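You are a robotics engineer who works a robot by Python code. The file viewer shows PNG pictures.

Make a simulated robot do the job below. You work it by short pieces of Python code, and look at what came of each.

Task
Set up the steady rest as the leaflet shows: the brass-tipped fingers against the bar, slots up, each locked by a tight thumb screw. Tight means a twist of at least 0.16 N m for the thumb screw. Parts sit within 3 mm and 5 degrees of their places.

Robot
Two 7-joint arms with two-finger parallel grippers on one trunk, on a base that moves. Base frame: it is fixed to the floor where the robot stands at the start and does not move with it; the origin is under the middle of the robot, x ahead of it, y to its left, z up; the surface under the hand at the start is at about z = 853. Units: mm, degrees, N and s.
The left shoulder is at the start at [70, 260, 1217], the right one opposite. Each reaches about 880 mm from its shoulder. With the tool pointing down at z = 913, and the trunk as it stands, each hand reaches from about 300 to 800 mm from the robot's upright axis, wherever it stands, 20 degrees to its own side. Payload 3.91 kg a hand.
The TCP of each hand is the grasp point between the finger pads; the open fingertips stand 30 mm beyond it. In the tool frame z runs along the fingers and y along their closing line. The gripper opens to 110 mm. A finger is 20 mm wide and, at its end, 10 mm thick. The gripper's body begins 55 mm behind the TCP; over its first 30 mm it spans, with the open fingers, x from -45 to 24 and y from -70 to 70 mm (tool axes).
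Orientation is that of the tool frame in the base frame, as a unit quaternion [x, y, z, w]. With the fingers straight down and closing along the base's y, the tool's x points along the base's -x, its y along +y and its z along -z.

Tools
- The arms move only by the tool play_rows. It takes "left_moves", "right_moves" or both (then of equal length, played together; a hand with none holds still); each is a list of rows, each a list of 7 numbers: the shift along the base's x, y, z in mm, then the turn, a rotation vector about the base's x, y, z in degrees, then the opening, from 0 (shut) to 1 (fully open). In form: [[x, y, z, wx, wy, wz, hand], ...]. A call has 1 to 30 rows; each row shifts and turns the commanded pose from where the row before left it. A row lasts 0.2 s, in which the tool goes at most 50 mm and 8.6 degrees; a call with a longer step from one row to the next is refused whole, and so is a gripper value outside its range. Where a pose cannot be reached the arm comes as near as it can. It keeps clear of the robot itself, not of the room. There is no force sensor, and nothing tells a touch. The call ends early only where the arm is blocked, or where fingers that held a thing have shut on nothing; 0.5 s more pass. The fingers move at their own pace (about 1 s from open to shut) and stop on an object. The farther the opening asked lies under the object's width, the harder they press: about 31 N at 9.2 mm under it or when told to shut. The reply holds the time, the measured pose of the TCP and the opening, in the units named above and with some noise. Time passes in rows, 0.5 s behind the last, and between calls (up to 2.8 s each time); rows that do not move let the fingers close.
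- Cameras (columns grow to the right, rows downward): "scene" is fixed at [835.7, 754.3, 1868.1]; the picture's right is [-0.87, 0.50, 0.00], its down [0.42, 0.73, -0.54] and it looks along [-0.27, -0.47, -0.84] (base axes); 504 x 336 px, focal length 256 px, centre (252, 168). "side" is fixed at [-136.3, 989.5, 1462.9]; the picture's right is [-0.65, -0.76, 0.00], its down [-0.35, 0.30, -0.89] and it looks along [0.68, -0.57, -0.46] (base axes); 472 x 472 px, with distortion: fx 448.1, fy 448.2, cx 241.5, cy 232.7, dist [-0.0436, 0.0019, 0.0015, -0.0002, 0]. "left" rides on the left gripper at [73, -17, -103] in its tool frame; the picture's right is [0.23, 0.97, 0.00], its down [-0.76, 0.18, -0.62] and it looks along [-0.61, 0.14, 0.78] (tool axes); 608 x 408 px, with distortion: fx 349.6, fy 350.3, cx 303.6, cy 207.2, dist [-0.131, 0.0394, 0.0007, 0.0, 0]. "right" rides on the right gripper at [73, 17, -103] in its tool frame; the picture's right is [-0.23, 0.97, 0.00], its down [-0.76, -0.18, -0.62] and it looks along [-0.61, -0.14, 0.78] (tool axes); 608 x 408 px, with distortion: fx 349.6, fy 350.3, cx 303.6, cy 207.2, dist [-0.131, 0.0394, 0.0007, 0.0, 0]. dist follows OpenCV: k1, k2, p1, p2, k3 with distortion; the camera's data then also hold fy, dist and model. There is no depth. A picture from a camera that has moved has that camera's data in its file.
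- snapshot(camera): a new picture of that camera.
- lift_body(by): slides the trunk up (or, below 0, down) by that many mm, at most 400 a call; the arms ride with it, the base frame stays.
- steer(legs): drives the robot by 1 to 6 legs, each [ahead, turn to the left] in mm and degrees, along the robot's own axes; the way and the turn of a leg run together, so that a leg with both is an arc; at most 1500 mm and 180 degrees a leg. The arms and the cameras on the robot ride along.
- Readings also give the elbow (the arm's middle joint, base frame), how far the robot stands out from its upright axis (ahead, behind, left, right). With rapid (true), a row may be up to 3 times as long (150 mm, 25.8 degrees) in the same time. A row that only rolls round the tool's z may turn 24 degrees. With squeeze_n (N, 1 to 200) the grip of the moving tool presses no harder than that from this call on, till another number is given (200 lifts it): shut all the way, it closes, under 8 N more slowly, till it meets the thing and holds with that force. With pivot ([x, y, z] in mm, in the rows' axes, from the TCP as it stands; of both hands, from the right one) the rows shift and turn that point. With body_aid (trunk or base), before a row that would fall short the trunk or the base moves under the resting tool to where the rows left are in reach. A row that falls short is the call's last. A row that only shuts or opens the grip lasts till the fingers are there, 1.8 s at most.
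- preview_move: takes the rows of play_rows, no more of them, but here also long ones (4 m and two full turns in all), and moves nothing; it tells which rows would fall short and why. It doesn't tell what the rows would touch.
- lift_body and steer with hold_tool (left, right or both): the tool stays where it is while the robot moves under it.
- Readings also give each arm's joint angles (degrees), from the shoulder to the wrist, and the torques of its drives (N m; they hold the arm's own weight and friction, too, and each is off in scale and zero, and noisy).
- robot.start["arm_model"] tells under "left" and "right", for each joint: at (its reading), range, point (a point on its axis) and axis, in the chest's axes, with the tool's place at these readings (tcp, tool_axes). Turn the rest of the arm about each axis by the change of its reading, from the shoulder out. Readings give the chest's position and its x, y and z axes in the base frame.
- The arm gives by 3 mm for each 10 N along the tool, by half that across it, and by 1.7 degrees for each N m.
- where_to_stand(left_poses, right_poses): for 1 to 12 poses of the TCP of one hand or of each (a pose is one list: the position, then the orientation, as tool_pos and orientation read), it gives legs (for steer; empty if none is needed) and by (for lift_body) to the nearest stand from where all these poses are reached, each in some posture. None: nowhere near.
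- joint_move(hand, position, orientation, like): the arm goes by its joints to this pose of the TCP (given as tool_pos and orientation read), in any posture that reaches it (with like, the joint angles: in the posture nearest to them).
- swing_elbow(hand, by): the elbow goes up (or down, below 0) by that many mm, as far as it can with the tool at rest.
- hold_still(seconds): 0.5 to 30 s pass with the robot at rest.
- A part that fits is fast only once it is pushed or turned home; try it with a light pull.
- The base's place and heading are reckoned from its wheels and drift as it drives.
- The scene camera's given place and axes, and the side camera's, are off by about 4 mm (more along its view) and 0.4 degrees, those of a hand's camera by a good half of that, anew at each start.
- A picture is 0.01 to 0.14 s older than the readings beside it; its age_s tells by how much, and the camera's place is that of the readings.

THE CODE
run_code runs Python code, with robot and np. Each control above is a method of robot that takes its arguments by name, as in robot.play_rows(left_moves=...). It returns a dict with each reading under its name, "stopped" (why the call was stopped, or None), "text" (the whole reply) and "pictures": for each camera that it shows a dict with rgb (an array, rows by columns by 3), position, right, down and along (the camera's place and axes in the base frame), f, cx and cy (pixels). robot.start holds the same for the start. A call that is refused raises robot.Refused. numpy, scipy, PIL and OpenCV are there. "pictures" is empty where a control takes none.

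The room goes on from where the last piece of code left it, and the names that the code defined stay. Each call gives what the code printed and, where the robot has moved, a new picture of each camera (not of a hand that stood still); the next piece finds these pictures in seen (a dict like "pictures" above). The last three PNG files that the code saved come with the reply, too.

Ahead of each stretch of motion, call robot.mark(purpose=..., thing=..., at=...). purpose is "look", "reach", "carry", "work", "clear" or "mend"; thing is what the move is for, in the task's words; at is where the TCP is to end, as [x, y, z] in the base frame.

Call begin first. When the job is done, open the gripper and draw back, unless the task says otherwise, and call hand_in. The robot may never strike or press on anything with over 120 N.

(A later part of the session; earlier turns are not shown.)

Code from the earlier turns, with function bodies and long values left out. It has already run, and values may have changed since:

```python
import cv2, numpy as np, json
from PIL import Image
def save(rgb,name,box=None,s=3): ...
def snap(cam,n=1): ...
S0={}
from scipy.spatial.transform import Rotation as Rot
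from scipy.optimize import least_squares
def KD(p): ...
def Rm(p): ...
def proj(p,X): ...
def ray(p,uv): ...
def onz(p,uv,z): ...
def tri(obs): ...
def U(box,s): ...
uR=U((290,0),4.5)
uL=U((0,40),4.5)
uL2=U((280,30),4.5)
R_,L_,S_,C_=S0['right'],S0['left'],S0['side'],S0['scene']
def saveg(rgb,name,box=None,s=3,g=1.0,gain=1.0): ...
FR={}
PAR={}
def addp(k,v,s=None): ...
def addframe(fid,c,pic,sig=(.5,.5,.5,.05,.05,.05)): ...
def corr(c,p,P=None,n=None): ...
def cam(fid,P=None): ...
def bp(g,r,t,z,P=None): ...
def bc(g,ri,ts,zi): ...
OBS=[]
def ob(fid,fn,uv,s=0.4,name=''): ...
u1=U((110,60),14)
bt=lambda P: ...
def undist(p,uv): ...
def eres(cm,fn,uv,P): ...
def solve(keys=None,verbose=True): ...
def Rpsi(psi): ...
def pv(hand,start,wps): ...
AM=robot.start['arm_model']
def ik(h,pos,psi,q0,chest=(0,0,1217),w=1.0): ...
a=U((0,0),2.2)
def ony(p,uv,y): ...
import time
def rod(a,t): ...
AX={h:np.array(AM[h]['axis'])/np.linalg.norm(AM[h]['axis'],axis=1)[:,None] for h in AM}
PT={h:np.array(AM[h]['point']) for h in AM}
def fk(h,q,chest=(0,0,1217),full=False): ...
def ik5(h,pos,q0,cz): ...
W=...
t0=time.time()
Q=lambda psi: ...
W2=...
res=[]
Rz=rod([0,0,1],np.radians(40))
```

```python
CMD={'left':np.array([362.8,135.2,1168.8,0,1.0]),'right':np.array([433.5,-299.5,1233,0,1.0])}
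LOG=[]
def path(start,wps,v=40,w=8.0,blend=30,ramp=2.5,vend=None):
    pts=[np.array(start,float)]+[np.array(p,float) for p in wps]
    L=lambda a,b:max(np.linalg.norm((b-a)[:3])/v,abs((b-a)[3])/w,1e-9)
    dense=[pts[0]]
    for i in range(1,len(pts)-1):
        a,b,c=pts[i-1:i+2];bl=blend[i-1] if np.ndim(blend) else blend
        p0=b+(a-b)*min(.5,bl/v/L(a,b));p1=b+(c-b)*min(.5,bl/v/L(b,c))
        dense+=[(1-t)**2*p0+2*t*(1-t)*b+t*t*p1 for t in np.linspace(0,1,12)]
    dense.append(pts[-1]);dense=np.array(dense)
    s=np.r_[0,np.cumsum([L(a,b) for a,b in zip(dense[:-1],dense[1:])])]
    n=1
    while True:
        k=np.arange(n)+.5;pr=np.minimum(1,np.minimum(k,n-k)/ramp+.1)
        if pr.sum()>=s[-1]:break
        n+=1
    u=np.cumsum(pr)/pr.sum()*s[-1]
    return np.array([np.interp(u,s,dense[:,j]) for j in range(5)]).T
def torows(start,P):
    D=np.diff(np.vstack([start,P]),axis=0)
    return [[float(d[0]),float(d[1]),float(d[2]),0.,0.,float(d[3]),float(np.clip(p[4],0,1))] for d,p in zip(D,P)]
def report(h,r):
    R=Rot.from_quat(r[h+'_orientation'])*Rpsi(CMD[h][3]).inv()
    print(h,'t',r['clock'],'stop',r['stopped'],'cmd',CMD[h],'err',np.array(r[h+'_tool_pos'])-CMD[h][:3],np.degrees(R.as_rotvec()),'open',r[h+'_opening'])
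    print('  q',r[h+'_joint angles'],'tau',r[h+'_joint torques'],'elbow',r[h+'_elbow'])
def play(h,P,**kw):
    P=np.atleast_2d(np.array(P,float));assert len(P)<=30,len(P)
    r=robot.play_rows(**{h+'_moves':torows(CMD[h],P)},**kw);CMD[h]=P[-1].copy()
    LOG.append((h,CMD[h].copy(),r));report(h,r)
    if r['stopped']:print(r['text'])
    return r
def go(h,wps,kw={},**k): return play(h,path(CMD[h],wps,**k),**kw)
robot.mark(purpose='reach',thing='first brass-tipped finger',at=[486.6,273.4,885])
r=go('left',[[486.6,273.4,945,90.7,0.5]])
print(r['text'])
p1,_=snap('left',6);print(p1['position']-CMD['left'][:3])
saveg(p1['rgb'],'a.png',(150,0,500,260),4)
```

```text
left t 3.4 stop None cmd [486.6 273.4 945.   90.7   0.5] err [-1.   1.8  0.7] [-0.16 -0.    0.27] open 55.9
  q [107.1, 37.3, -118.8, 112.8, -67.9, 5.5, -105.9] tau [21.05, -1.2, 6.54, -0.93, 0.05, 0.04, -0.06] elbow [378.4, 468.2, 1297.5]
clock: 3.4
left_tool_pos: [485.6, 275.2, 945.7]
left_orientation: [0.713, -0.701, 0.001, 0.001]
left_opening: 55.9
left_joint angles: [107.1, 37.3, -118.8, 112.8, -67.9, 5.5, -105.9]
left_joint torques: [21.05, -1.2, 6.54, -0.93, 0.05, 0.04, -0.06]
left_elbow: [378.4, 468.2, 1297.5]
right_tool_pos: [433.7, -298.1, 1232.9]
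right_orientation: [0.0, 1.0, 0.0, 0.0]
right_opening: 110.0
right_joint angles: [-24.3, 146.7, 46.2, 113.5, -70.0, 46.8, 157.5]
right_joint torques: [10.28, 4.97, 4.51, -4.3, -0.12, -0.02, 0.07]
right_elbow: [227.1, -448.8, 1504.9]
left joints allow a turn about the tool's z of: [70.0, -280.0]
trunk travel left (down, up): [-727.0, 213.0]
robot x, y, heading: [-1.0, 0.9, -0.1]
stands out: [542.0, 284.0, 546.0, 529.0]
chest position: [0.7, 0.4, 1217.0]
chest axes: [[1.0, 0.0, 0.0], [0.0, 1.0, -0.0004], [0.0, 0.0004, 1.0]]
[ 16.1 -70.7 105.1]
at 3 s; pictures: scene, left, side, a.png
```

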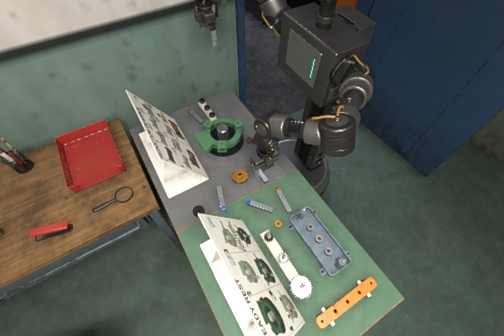

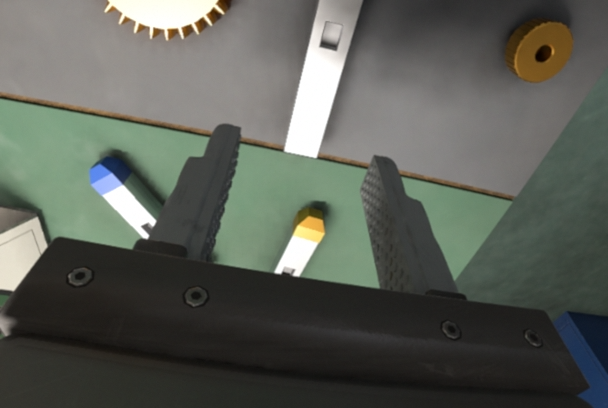

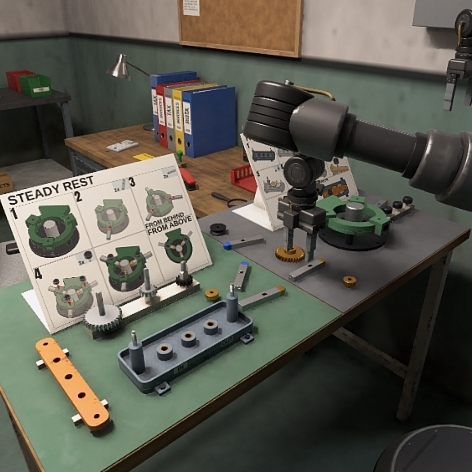

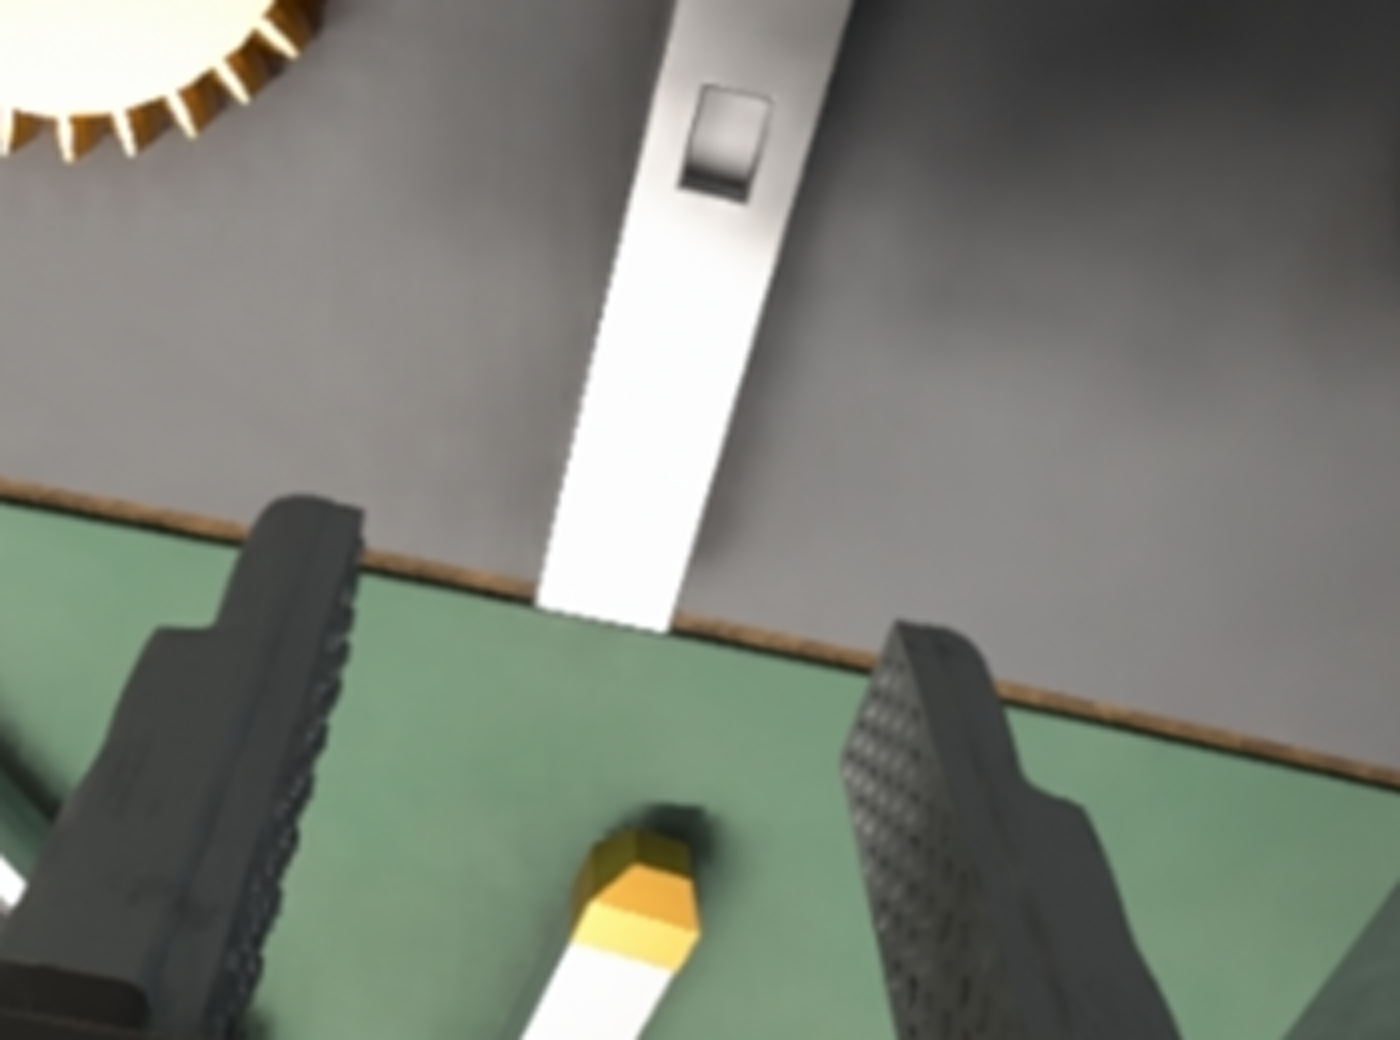

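```python
def toolcam(h):
    s=1 if h=='left' else -1;q=dict(S0[h])
    q['position']=np.array([73,-17.1*s,-103.4]);q['right']=np.array([.2285*s,.9735,0]);q['down']=np.array([-.7619,.1789*s,-.6225]);q['along']=np.array([-.606,.1422*s,.7826]);return q
FR['leftT']=('left',toolcam('left'));FR['rightT']=('right',toolcam('right'))
addframe('left1','left',p1)
# finger model: pose = tail x,y, direction ; dims: half width, height, slot near, slot far, slot halfw, brass start, taper start, length
addp('f1',[486.3,300.4,-89.3]);addp('f2',[480.1,472,-97.7]);addp('f3',[587.5,-171,-78.6])
addp('fd',[10,14,62,74,4,108,118,128],[1,3,5,5,2,5,5,5])
def fp(k,s,t,z,P=None):
    P=P or PAR;x,y,a=P[k];a=np.radians(a);return np.array([x+s*np.cos(a)-t*np.sin(a),y+s*np.sin(a)+t*np.cos(a),P['zt'][0]+z])
def fc(k,si,ts,wi=0): return lambda P:fp(k,0 if si is None else P['fd'][si],ts*P['fd'][wi],P['fd'][1],P)
def fslot(k): return lambda P:fp(k,P['fd'][2:4].mean(),0,P['fd'][1],P)
for i,o in enumerate(OBS):
    if o[4].startswith('slot'): OBS[i]=(o[0],fslot('f'+o[4][4]),o[2],0.5,'')
for k in('slot1','slot2','slot3'):PAR.pop(k)
u=U((150,0),4)
for fn,q in((fc('f1',None,1),(536,604)),(fc('f1',None,-1),(668,633)),(fc('f1',2,1,4),(678,188)),(fc('f1',2,-1,4),(747,204)),(fc('f1',3,1,4),(703,84)),(fc('f1',3,-1,4),(773,98)),
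            (fc('f2',5,1),(572,942)),(fc('f2',5,-1),(677,971)),(fc('f2',6,1),(593,902)),(fc('f2',6,-1),(700,931))): ob('left1',fn,u(*q))
ob('left1',lambda P:P['nut'],[543.3,52.7],.6)
for fn,q in((fc('f1',6,-1),(180,450)),(fc('f1',6,1),(163,517)),(fc('f1',None,-1),(571,537)),(fc('f1',None,1),(546,592)),(fc('f2',6,-1),(776,513)),(fc('f2',6,1),(738,571)),(fc('f2',None,-1),(1071,639)),(fc('f2',None,1),(1028,687))): ob('left0',fn,uL2(*q))
for fn,q in((fc('f3',None,-1),(556,460)),(fc('f3',None,1),(572,513)),(fc('f3',5,-1),(245,582)),(fc('f3',5,1),(263,635)),(fc('f3',6,-1),(222,590)),(fc('f3',6,1),(238,645))): ob('right0',fn,uR(*q))
addp('tipc',[10,30,0],[1,.5,1])
ob('leftT',lambda P:np.array([P['tipc'][0],-55.9/2-P['tipc'][2],P['tipc'][1]]),u(364,508),.8)
ob('leftT',lambda P:np.array([P['tipc'][0],55.9/2+P['tipc'][2],P['tipc'][1]]),u(897,619),.8)
ob('leftT',lambda P:np.array([-P['tipc'][0],55.9/2+P['tipc'][2],P['tipc'][1]]),u(840,765),1.2)
ob('leftT',lambda P:np.array([P['tipc'][0],-55-P['tipc'][2],P['tipc'][1]]),uL(791,337),.8)
ob('leftT',lambda P:np.array([P['tipc'][0],55+P['tipc'][2],P['tipc'][1]]),uL2(677,621),.8)
ob('leftT',lambda P:np.array([-P['tipc'][0],55+P['tipc'][2],P['tipc'][1]]),uL2(598,770),1.2)
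ob('rightT',lambda P:np.array([P['tipc'][0],55+P['tipc'][2],P['tipc'][1]]),uR(621,488),.8)
ob('rightT',lambda P:np.array([-P['tipc'][0],55+P['tipc'][2],P['tipc'][1]]),uR(626,670),1.2)
ob('rightT',lambda P:np.array([P['tipc'][0],-55-P['tipc'][2],P['tipc'][1]]),a(395,355),1.0)
solve()
```

```text
rms 0.7987738353785387 264
m_scene [ 1.96  0.06  1.3  -0.09  0.74  0.15] +- [3.02 2.71 3.59 0.15 0.17 0.18]
m_side [ 1.95  1.67 -2.42 -0.21  0.24 -0.07] +- [2.37 2.42 3.44 0.13 0.13 0.14]
m_left [-0.33 -3.89 -0.63  0.06  0.05  0.06] +- [0.35 0.5  0.95 0.13 0.1  0.09]
m_right [ 0.33 -0.77 -4.82 -0.12  0.03  0.01] +- [0.46 0.56 1.08 0.15 0.12 0.1 ]
pp [-0.27 -0.11] +- [0.4  0.37]
n_left0 [ 0.27 -0.15  0.29  0.    0.02 -0.01] +- [0.47 0.45 0.47 0.05 0.05 0.05]
n_right0 [-0.02  0.17 -0.23 -0.01  0.    0.  ] +- [0.48 0.49 0.5  0.05 0.05 0.05]
ring [536.52 -11.49 181.06] +- [0.75 0.59 0.13]
zt [853.07] +- [0.95]
boss [ 81.94 104.51  63.85  20.11  80.14  43.21] +- [0.22 0.26 0.23 0.15 1.44 1.55]
bar [22.   92.36] +- [10.    1.59]
s1 [ 526.4  -288.32  895.11] +- [1.2  0.95 1.93]
s2 [ 525.45 -227.56  895.85] +- [1.12 0.86 1.81]
s3 [ 524.45 -167.19  895.14] +- [0.97 0.79 1.41]
nut [375.98 208.19 870.59] +- [0.63 0.56 1.15]
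nut2 [546.76 493.29 869.98] +- [1.01 1.2  1.5 ]
gear [570.08 213.06 875.26] +- [1.04 0.82 1.62]
n_left1 [-0.06 -0.19 -0.22  0.   -0.01  0.01] +- [0.46 0.44 0.48 0.05 0.05 0.05]
f1 [481.06 299.46 -88.87] +- [0.51 0.7  0.18]
f2 [474.99 470.88 -97.59] +- [0.77 1.11 0.27]
f3 [ 583.18 -169.85  -78.63] +- [1.06 0.86 0.34]
fd [ 10.07  14.52  61.71  74.33   4.34 107.04 117.09 128.  ] +- [0.1  1.45 0.36 0.42 0.11 0.45 0.42 5.  ]
tipc [ 9.78 29.94  0.86] +- [0.21 0.48 0.29]
at 3 s; pictures: none, as the robot has not moved
```

```python
import copy
keep=copy.deepcopy(PAR);O2=list(OBS)
OBS[:]=[o for o in O2 if not o[0].endswith('T')]
solve(verbose=False)
for k in('m_left','m_right','ring','boss','f1','f2','fd','zt'):print(k,PAR[k])
ct=cam('leftT')
for q,y in((u(364,508),-28),(u(897,619),28),(u(840,765),28),(uL(791,337),-55),(uL2(677,621),55),(uL2(598,770),55)):print(onz(ct,q,30),ony(ct,q,y))
OBS[:]=O2;PAR.update(keep)
ct=cam('leftT')
for q,y in((u(364,508),-28),(u(897,619),28),(u(840,765),28),(uL(791,337),-55),(uL2(677,621),55),(uL2(598,770),55)):print(onz(ct,q,30),ony(ct,q,y))
```

```text
m_left [ 0.   -4.21 -0.62  0.03  0.03  0.  ]
m_right [ 0.06  0.46 -5.58 -0.1  -0.   -0.07]
ring [536.72 -11.65 181.1 ]
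boss [ 82.03 104.62  63.94  20.13  80.06  43.1 ]
f1 [480.94 299.34 -88.83]
f2 [474.79 470.79 -97.56]
fd [ 10.07  14.39  61.72  74.34   4.34 107.09 117.13 128.  ]
zt [853.05]
[ 10.16 -28.69  30.  ] [ 14.43 -28.    21.56]
[10.33 28.9  30.  ] [11.61 28.   27.47]
[-9.54 29.14 30.  ] [-7.47 28.   26.83]
[  9.86 -55.49  30.  ] [ 10.73 -55.    28.29]
[10.06 55.99 30.  ] [10.96 55.   28.23]
[-9.12 55.88 30.  ] [-8.1  55.   28.43]
[  9.85 -28.91  30.  ] [ 15.49 -28.    18.82]
[ 9.97 28.77 30.  ] [11.05 28.   27.84]
[-9.93 28.99 30.  ] [-8.12 28.   27.24]
[  9.57 -55.73  30.  ] [ 10.88 -55.    27.43]
[ 9.67 55.92 30.  ] [10.5  55.   28.37]
[-9.54 55.79 30.  ] [-8.63 55.   28.6 ]
at 3 s; pictures: none, as the robot has not moved
```

```python
g=fp('f1',28,0,0);psi=PAR['f1'][2]+180-0.2
off=np.array([-0.8,1.5,0.6])
gx,gy=g[0]-off[0],g[1]-off[1]
robot.mark(purpose='reach',thing='first brass-tipped finger',at=[float(g[0]),float(g[1]),885])
P=path(CMD['left'],[[gx,gy,912,psi,0.42],[gx,gy,884.6,psi,0.36]],v=20,blend=10,ramp=1.5)
P=np.vstack([P,np.r_[P[-1][:4],0]])
r=play('left',P)
p2,_=snap('left',6);r2=r
saveg(p2['rgb'],'a.png',(150,0,500,260),4)
```

```text
left t 5.6 stop None cmd [482.41 269.97 884.6   90.93   0.  ] err [-0.11  1.23  0.5 ] [-0.16 -0.    0.04] open 0.0
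  q [99.3, 36.0, -120.2, 109.8, -64.1, -1.0, -107.4] tau [21.2, -0.49, 5.95, 0.02, 0.01, 0.13, -0.12] elbow [387.7, 461.0, 1253.2]
at 6 s; pictures: scene, left, side, a.png
```

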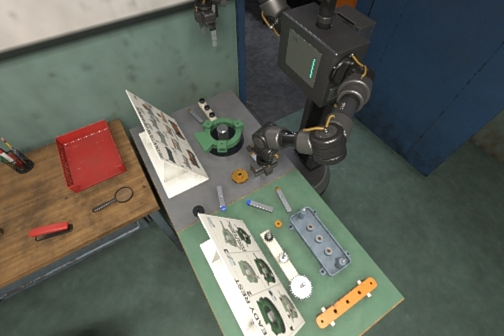

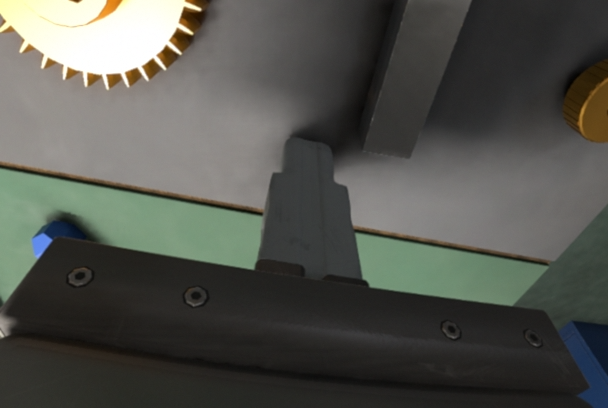

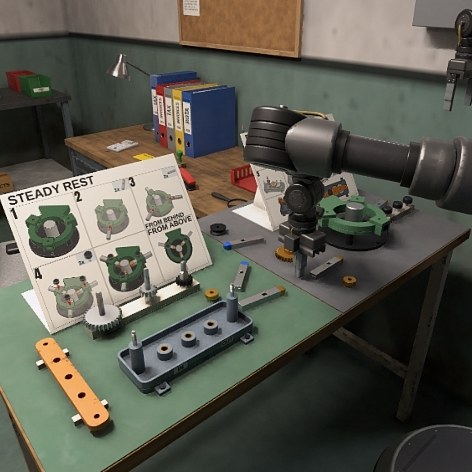

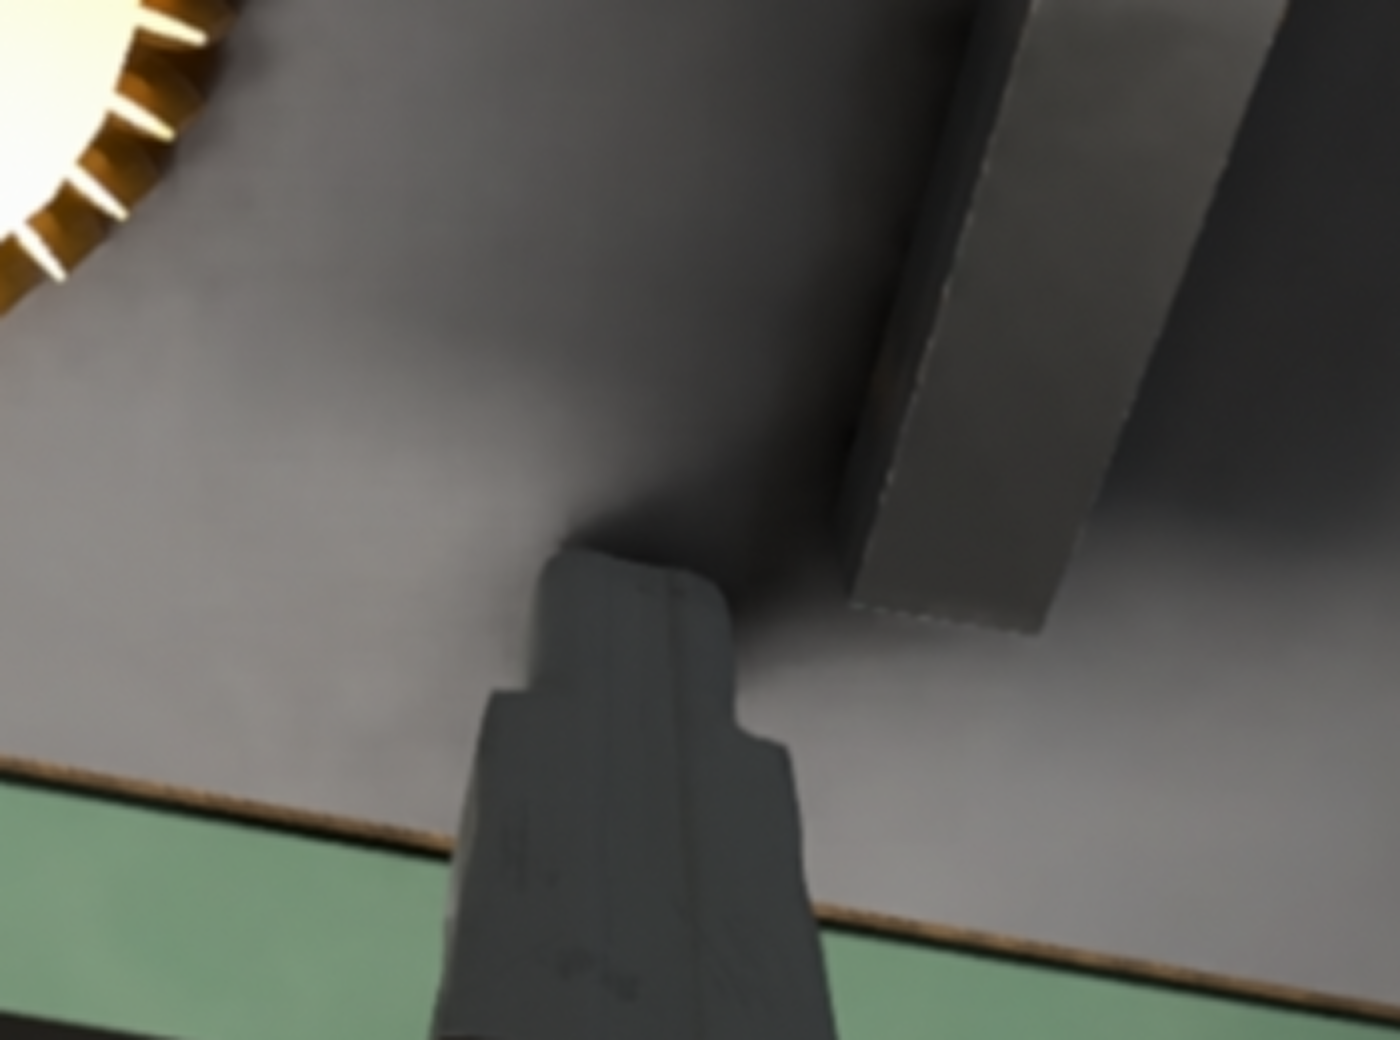

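```python
print(r['text']);print(P)
s2,_=snap('side',10);c2,_=snap('scene',10)
def stack(l,box,s,name,g=0.8,ax=1):
    ims=[cv2.resize((np.clip(np.asarray(x,float)/255,0,1)**g*255)[box[1]:box[3],box[0]:box[2]].astype(np.float32),None,fx=s,fy=s,interpolation=cv2.INTER_CUBIC) for x in l]
    Image.fromarray(np.clip(np.concatenate(ims,ax),0,255).astype(np.uint8)).save(name)
stack([LOG[0][2]['pictures']['side']['rgb'],s2['rgb']],(265,215,365,300),7,'a.png')
stack([LOG[0][2]['pictures']['scene']['rgb'],c2['rgb']],(225,135,295,205),10,'b.png')
cp=corr('left',p2)
for q in((850,603),(1042,633),(1032,0),(1287,0)):print(onz(cp,u(*q),867.5))
print(onz(cp,u(975,0),853),onz(cp,u(835,545),853))
saveg(p2['rgb'],'c.png',None,2.4,0.6)
```

```text
clock: 5.6
left_tool_pos: [482.3, 271.2, 885.1]
left_orientation: [0.713, -0.701, 0.001, 0.001]
left_opening: 0.0
left_joint angles: [99.3, 36.0, -120.2, 109.8, -64.1, -1.0, -107.4]
left_joint torques: [21.2, -0.49, 5.95, 0.02, 0.01, 0.13, -0.12]
left_elbow: [387.7, 461.0, 1253.2]
right_tool_pos: [434.0, -298.5, 1232.7]
right_orientation: [0.0, 1.0, 0.0, 0.0]
right_opening: 110.0
right_joint angles: [-24.3, 146.7, 46.2, 113.5, -70.0, 46.8, 157.5]
right_joint torques: [10.75, 4.68, 4.56, -4.18, -0.08, -0.01, 0.1]
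right_elbow: [227.1, -448.8, 1504.9]
left joints allow a turn about the tool's z of: [70.0, -280.0]
trunk travel left (down, up): [-727.0, 213.0]
robot x, y, heading: [-1.0, 0.9, -0.1]
stands out: [540.0, 284.0, 539.0, 529.0]
chest position: [0.9, 0.0, 1217.0]
chest axes: [[1.0, 0.0, -0.0002], [0.0, 1.0, 0.0], [0.0002, 0.0, 1.0]]
[[485.75 272.7  938.28  90.75   0.48]
 [483.77 271.09 922.76  90.86   0.45]
 [482.49 270.04 907.14  90.93   0.41]
 [482.41 269.97 891.41  90.93   0.37]
 [482.41 269.97 884.6   90.93   0.36]
 [482.41 269.97 884.6   90.93   0.  ]]
Traceback (most recent call last):
  File "code17", line 7, in <module>
    stack([LOG[0][2]['pictures']['side']['rgb'],s2['rgb']],(265,215,365,300),7,'a.png')
           ~~~~~~~~~~~~~~~~~~~~~^^^^^^^^
KeyError: 'side'
at 6 s; pictures: none, as the robot has not moved
```

```python
print(LOG[0][2]['pictures'].keys())
stack([S_['rgb'],s2['rgb']],(265,215,365,300),7,'a.png')
stack([C_['rgb'],c2['rgb']],(225,135,295,205),10,'b.png')
cp=corr('left',p2)
for q in((850,603),(1042,633),(1032,0),(1287,0)):print(onz(cp,u(*q),867.5))
print(onz(cp,u(975,0),853),onz(cp,u(835,545),853))
stack([r['pictures']['left']['rgb'],p2['rgb']] if 'left' in r['pictures'] else [p2['rgb']],(0,0,608,300),2.2,'c.png',0.6,0)
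```

```text
dict_keys([])
[463.5  252.95 867.5 ]
[443.97 251.24 867.5 ]
[467.46 199.58 867.5 ]
[448.29 193.81 867.5 ]
[468.03 201.5  853.  ] [462.71 253.92 853.  ]
at 6 s; pictures: a.png, b.png, c.png
```

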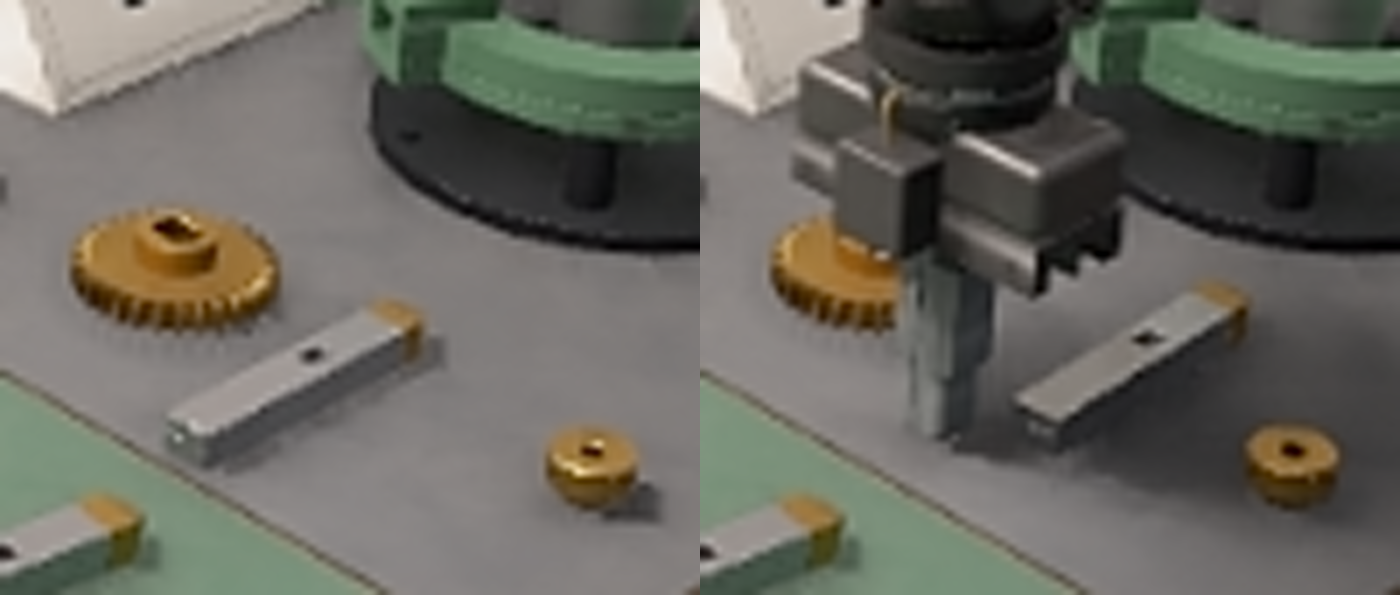

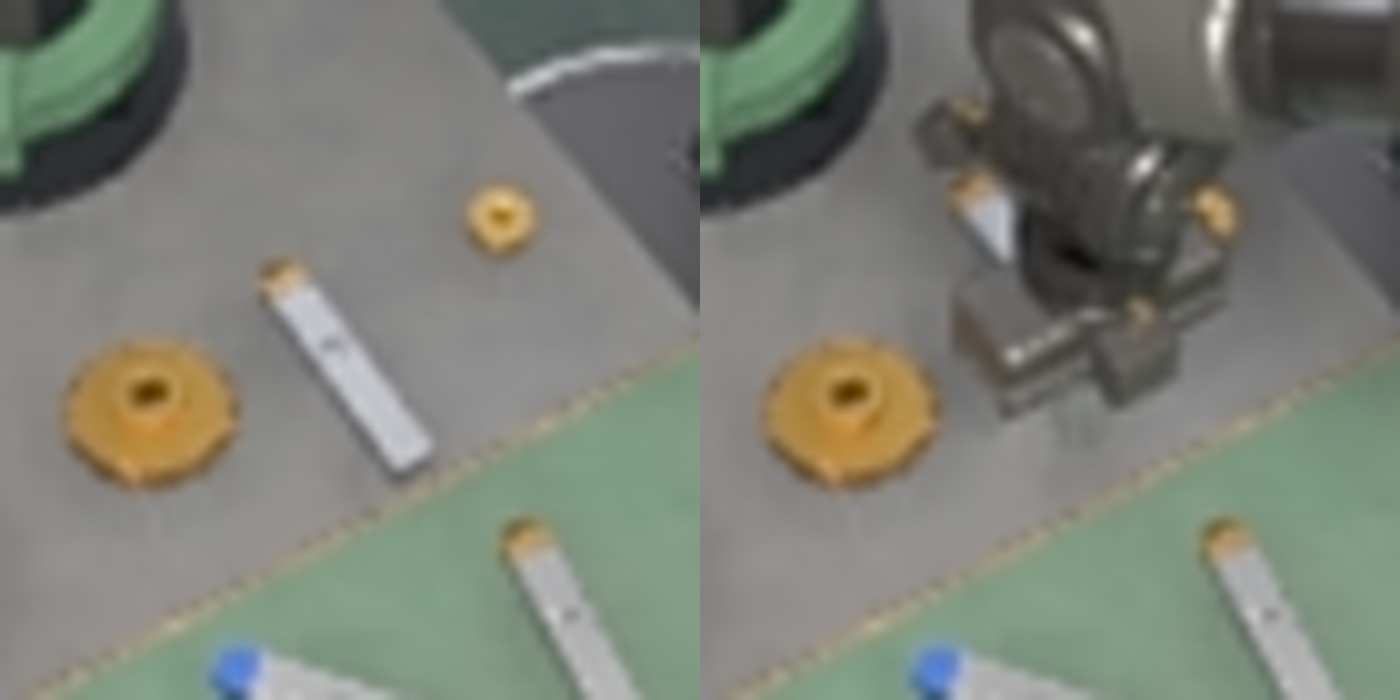

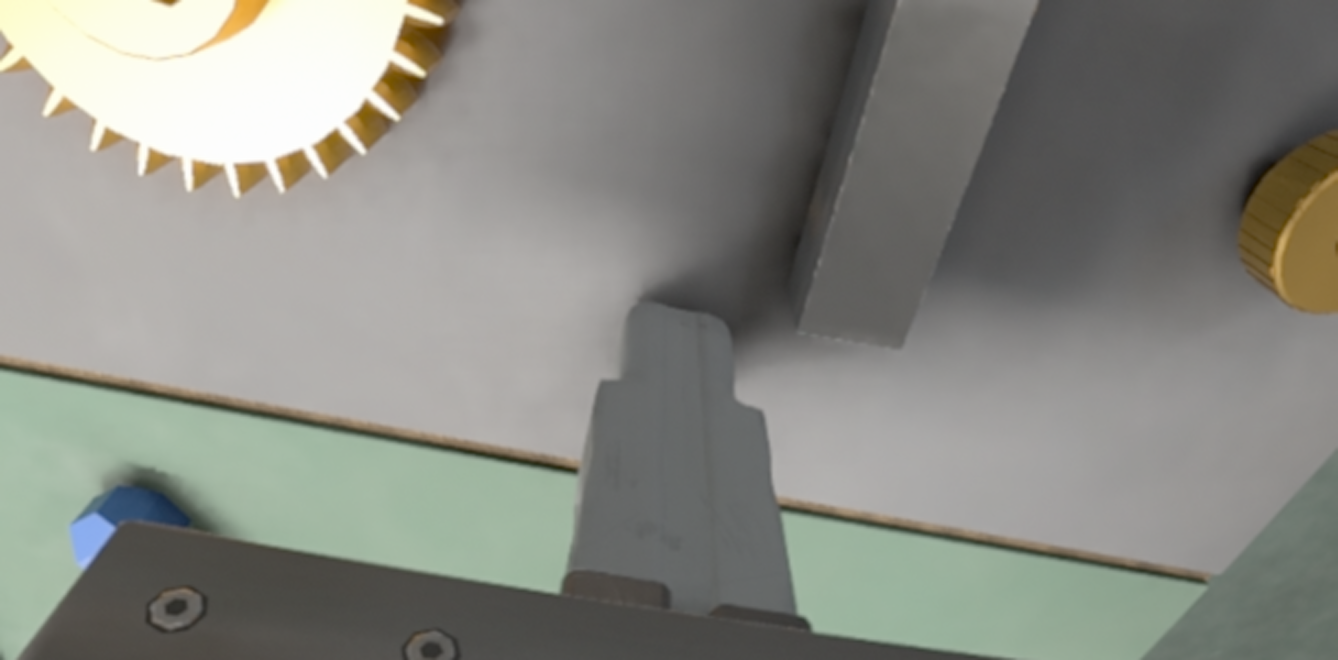

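```python
addp('f1b',[453.7,252.1,-85.73])
g=fp('f1b',28,0,0);psi=PAR['f1b'][2]+180-0.1
off=np.array([-0.4,1.4,0.6])
gx,gy=g[0]-off[0],g[1]-off[1]
robot.mark(purpose='mend',thing='first brass-tipped finger',at=[float(g[0]),float(g[1]),885])
c0=CMD['left']
P=path(c0,[[c0[0],c0[1],910,c0[3],0.42],[gx,gy,910,psi,0.42],[gx,gy,884.6,psi,0.42]],v=14,blend=10,ramp=1.5)
P[:,4]=0.42;P[0,4]=0.2
r=play('left',P)
p3,_=snap('left',6)
saveg(p3['rgb'],'a.png',(150,0,500,260),4,0.7)
```

```text
left t 7.7 stop None cmd [456.18 222.78 884.6   94.17   0.42] err [ 0.62 -0.58  0.1 ] [ 0.08  0.08 -0.04] open 46.3
  q [98.6, 30.3, -118.9, 115.6, -64.8, -3.6, -93.4] tau [21.55, -0.21, 6.27, 0.34, 0.11, -0.03, -0.04] elbow [410.3, 426.8, 1251.5]
at 8 s; pictures: scene, left, side, a.png
```

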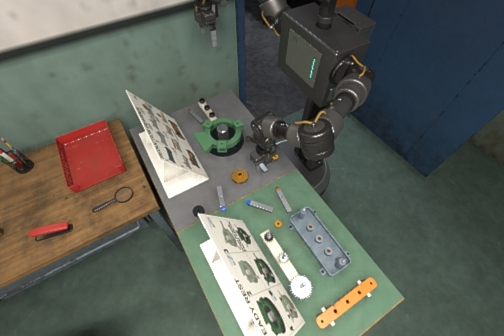

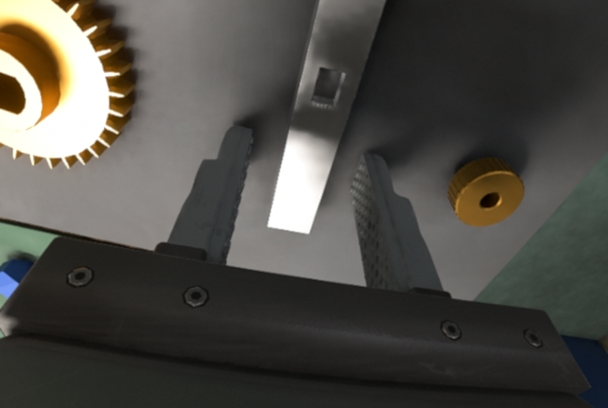

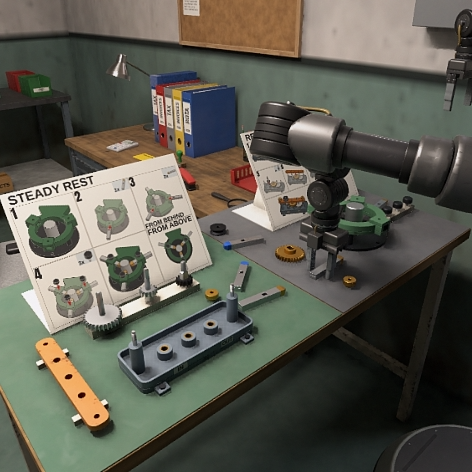

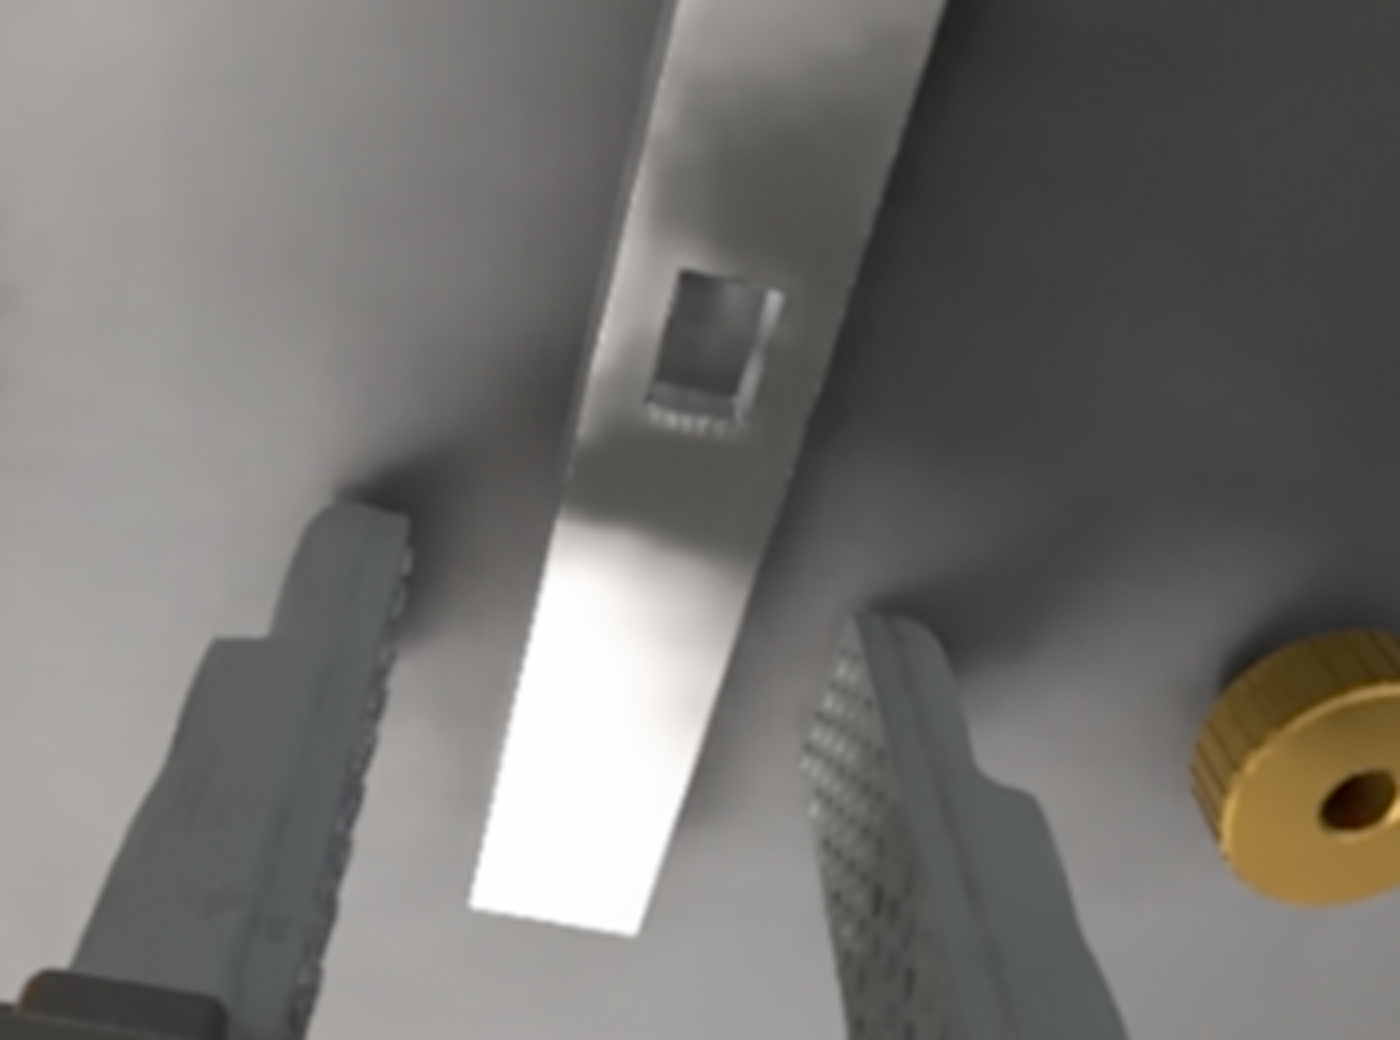

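```python
addframe('left2','left',p2);addframe('left3','left',p3)
ob('left2',fc('f1b',None,1),u(850,603));ob('left2',fc('f1b',None,-1),u(1042,633))
for fn,q in((fc('f1b',None,1),(470,908)),(fc('f1b',None,-1),(637,937)),(fc('f1b',2,1,4),(644,405)),(fc('f1b',2,-1,4),(743,425)),(fc('f1b',3,1,4),(680,267)),(fc('f1b',3,-1,4),(785,290))): ob('left3',fn,u(*q))
ob('left3',lambda P:P['nut'],u(1360,801))
solve(verbose=False)
for k in('m_left','m_right','ring','boss','f1b','f2','fd','zt','n_left1','n_left2','n_left3'):print(k,PAR[k])
ct=cam('leftT')
print([onz(ct,u(*q),17.3) for q in((470,908),(637,937),(678,0),(946,0))])
robot.mark(purpose='reach',thing='first brass-tipped finger',at=[float(g[0]),float(g[1]),885])
c0=CMD['left']
r=play('left',[np.r_[c0[:4],.21],np.r_[c0[:4],0]])
p4,_=snap('left',6)
saveg(p4['rgb'],'a.png',(150,0,500,260),4,0.7)
```

```text
m_left [-0.35 -3.92 -0.33  0.05  0.06  0.05]
m_right [ 0.36 -0.82 -4.56 -0.14  0.02  0.01]
ring [536.85 -11.52 181.07]
boss [ 81.96 104.54  63.87  20.11  79.8   42.86]
f1b [453.83 252.7  -85.8 ]
f2 [475.22 470.96 -97.55]
fd [  9.92  14.19  61.79  74.3    4.46 107.1  117.15 128.  ]
zt [853.03]
n_left1 [-0.33 -0.45 -0.15  0.01 -0.02 -0.  ]
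n_left2 [-0.28  0.28 -0.01 -0.01 -0.01  0.  ]
n_left3 [ 0.67  0.07 -0.06 -0.    0.02  0.  ]
[array([-30.14, -10.03,  17.3 ]), array([-30.15,   9.47,  17.3 ]), array([ 63.89, -10.28,  17.3 ]), array([68.92,  9.57, 17.3 ])]
left t 8.9 stop None cmd [456.18 222.78 884.6   94.17   0.  ] err [ 0.52 -0.88  0.2 ] [ 0.08 -0.08 -0.04] open 19.9
  q [98.6, 30.4, -118.9, 115.6, -64.8, -3.7, -93.3] tau [19.85, 0.23, 5.61, 0.98, -0.15, 0.29, -0.09] elbow [410.3, 426.8, 1251.5]
at 9 s; pictures: scene, left, side, a.png
```

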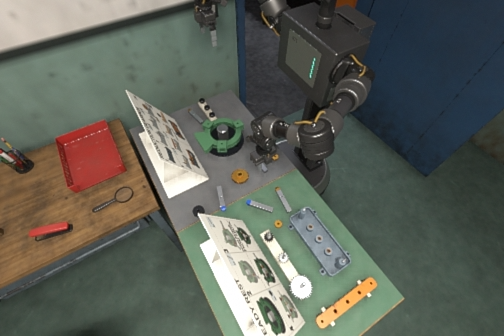

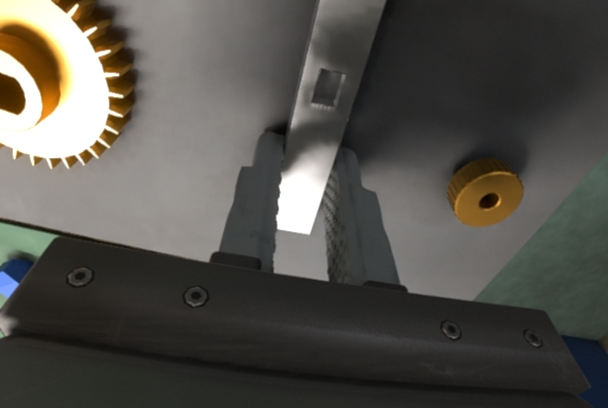

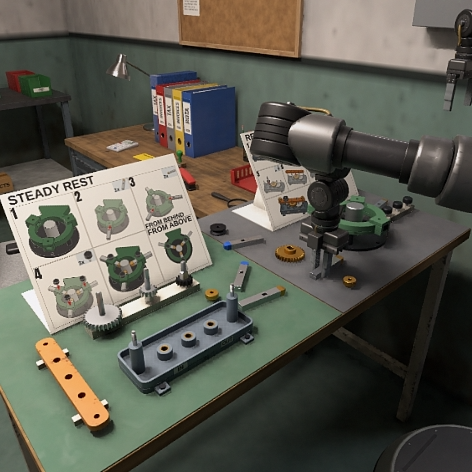

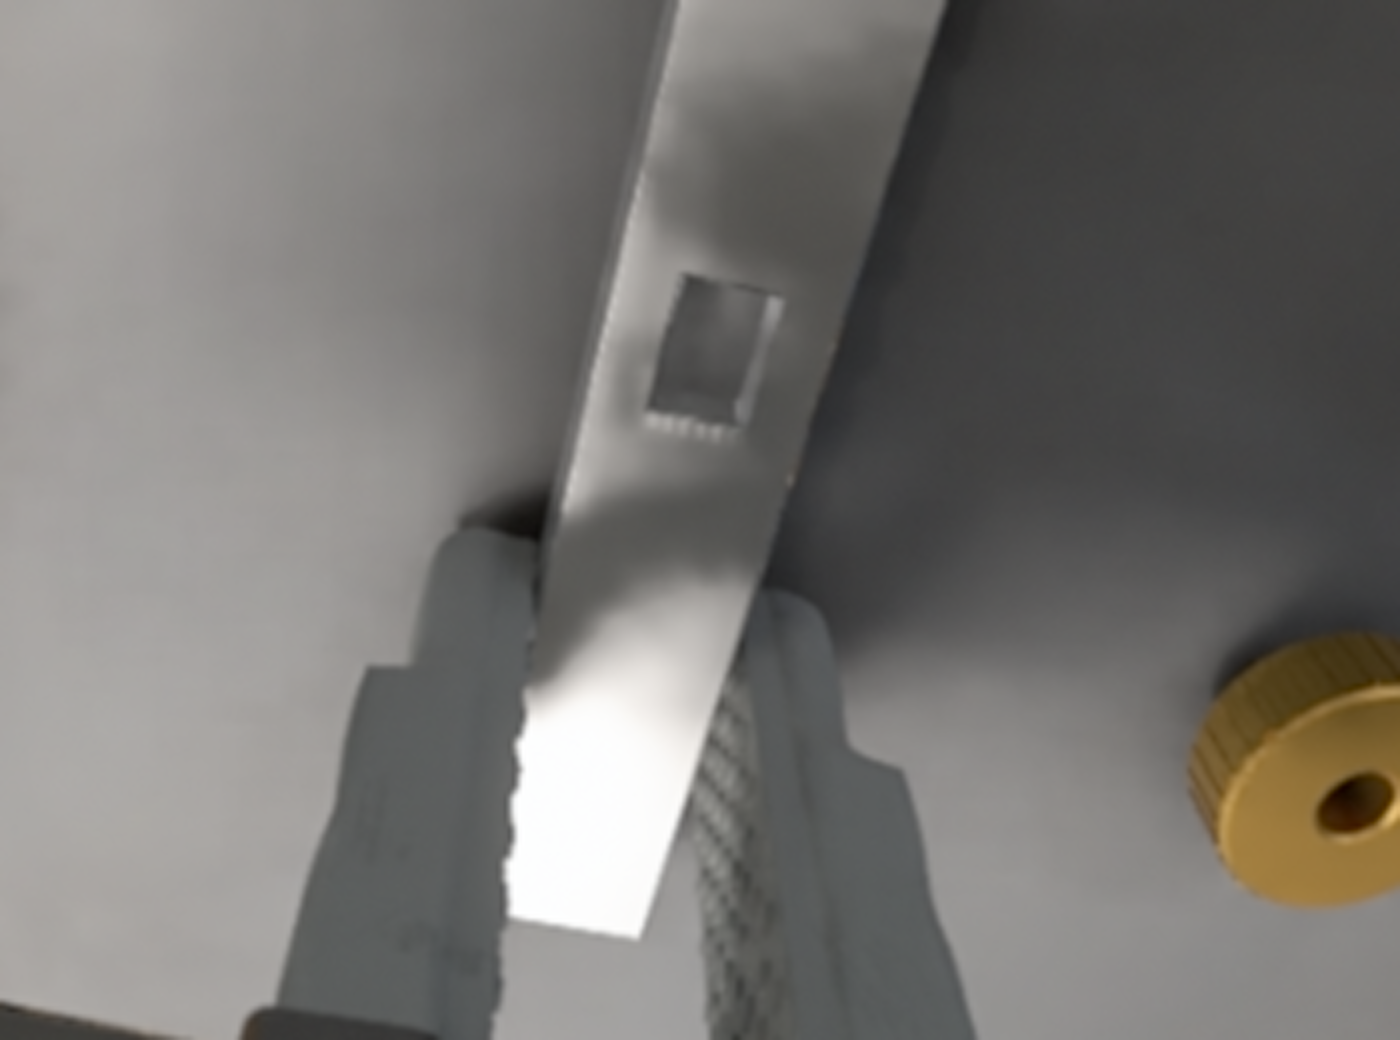

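```python
def onr(p,uv,g,rr):
    o=bp(g,rr,0,0);n=bp(g,rr+1,0,0)-o;t=bp(g,rr,1,0)-o;d=ray(p,uv);c=np.array(p['position']);X=c+d*((o-c)@n)/(d@n);return np.array([(X-o)@t,X[2]])
for rr in(104.5,102.5,101.5):print(rr,[onr(cam('left0'),u1(*q),'A',rr) for q in((365,272),(680,330),(735,258),(455,205))])
pre=bp('A',211,0,0);psiA=PAR['ring'][2]
c0=CMD['left']
P=path(c0,[[c0[0],c0[1],925,c0[3],0],[345,130,945,122,0],[pre[0],pre[1],939,psiA,0]],v=32,w=7.5,blend=[20,70])
tip=P[:,:2]-96*np.c_[np.cos(np.radians(P[:,3])),np.sin(np.radians(P[:,3]))]
print(np.c_[P,tip])
robot.mark(purpose='carry',thing='first brass-tipped finger',at=[float(pre[0]),float(pre[1]),939])
r=play('left',P)
p5,_=snap('left',6);s5,_=snap('side',10);c5,_=snap('scene',10);r5=r
saveg(p5['rgb'],'a.png',(150,0,500,260),4,0.7)
saveg(s5['rgb'],'b.png',(350,185,450,255),14,0.7)
saveg(c5['rgb'],'c.png',(215,85,285,145),16,0.7)
```

```text
104.5 [array([ 12. , 921.9]), array([-11.71, 922.67]), array([-10.58, 907.  ]), array([ 11.31, 906.03])]
102.5 [array([ 14.02, 917.03]), array([-10.02, 917.81]), array([ -8.88, 901.92]), array([ 13.32, 900.94])]
101.5 [array([ 15.03, 914.59]), array([ -9.18, 915.38]), array([ -8.03, 899.38]), array([ 14.32, 898.39])]
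[[456.18 222.78 893.65  94.17   0.   463.17 127.03]
 [455.06 221.84 914.61  94.45   0.   462.51 126.13]
 [436.16 206.07 928.6   99.18   0.   451.48 111.3 ]
 [413.22 186.92 932.73 104.93   0.   437.94  94.16]
 [390.39 167.63 936.82 110.74   0.   424.4   77.85]
 [369.41 146.68 940.34 117.44   0.   413.64  61.48]
 [353.8  126.11 942.6  124.51   0.   408.18  47.  ]
 [344.2  106.97 943.51 131.58   0.   407.91  35.15]
 [339.61  89.01 943.31 138.65   0.   411.67  25.58]
 [337.33  71.6  942.59 145.72   0.   416.65  17.53]
 [335.04  54.19 941.87 152.79   0.   420.41  10.29]
 [332.75  36.78 941.15 159.86   0.   422.88   3.72]
 [330.46  19.38 940.44 166.93   0.   423.97  -2.34]
 [328.18   1.97 939.72 174.     0.   423.65  -8.08]
 [326.57 -10.22 939.22 178.94   0.   422.56 -11.99]
 [325.89 -15.44 939.   181.07   0.   421.87 -13.66]]
left t 12.5 stop None cmd [325.89 -15.44 939.   181.07   0.  ] err [-0.79  1.44 -0.8 ] [-0.12  0.34 -0.03] open 19.9
  q [102.7, -8.1, -105.8, 121.8, -68.3, 1.8, 39.6] tau [18.6, 1.93, 6.65, -0.13, 0.02, 0.05, -0.07] elbow [431.2, 177.8, 1288.1]
at 13 s; pictures: scene, left, side, a.png, b.png, c.png
```

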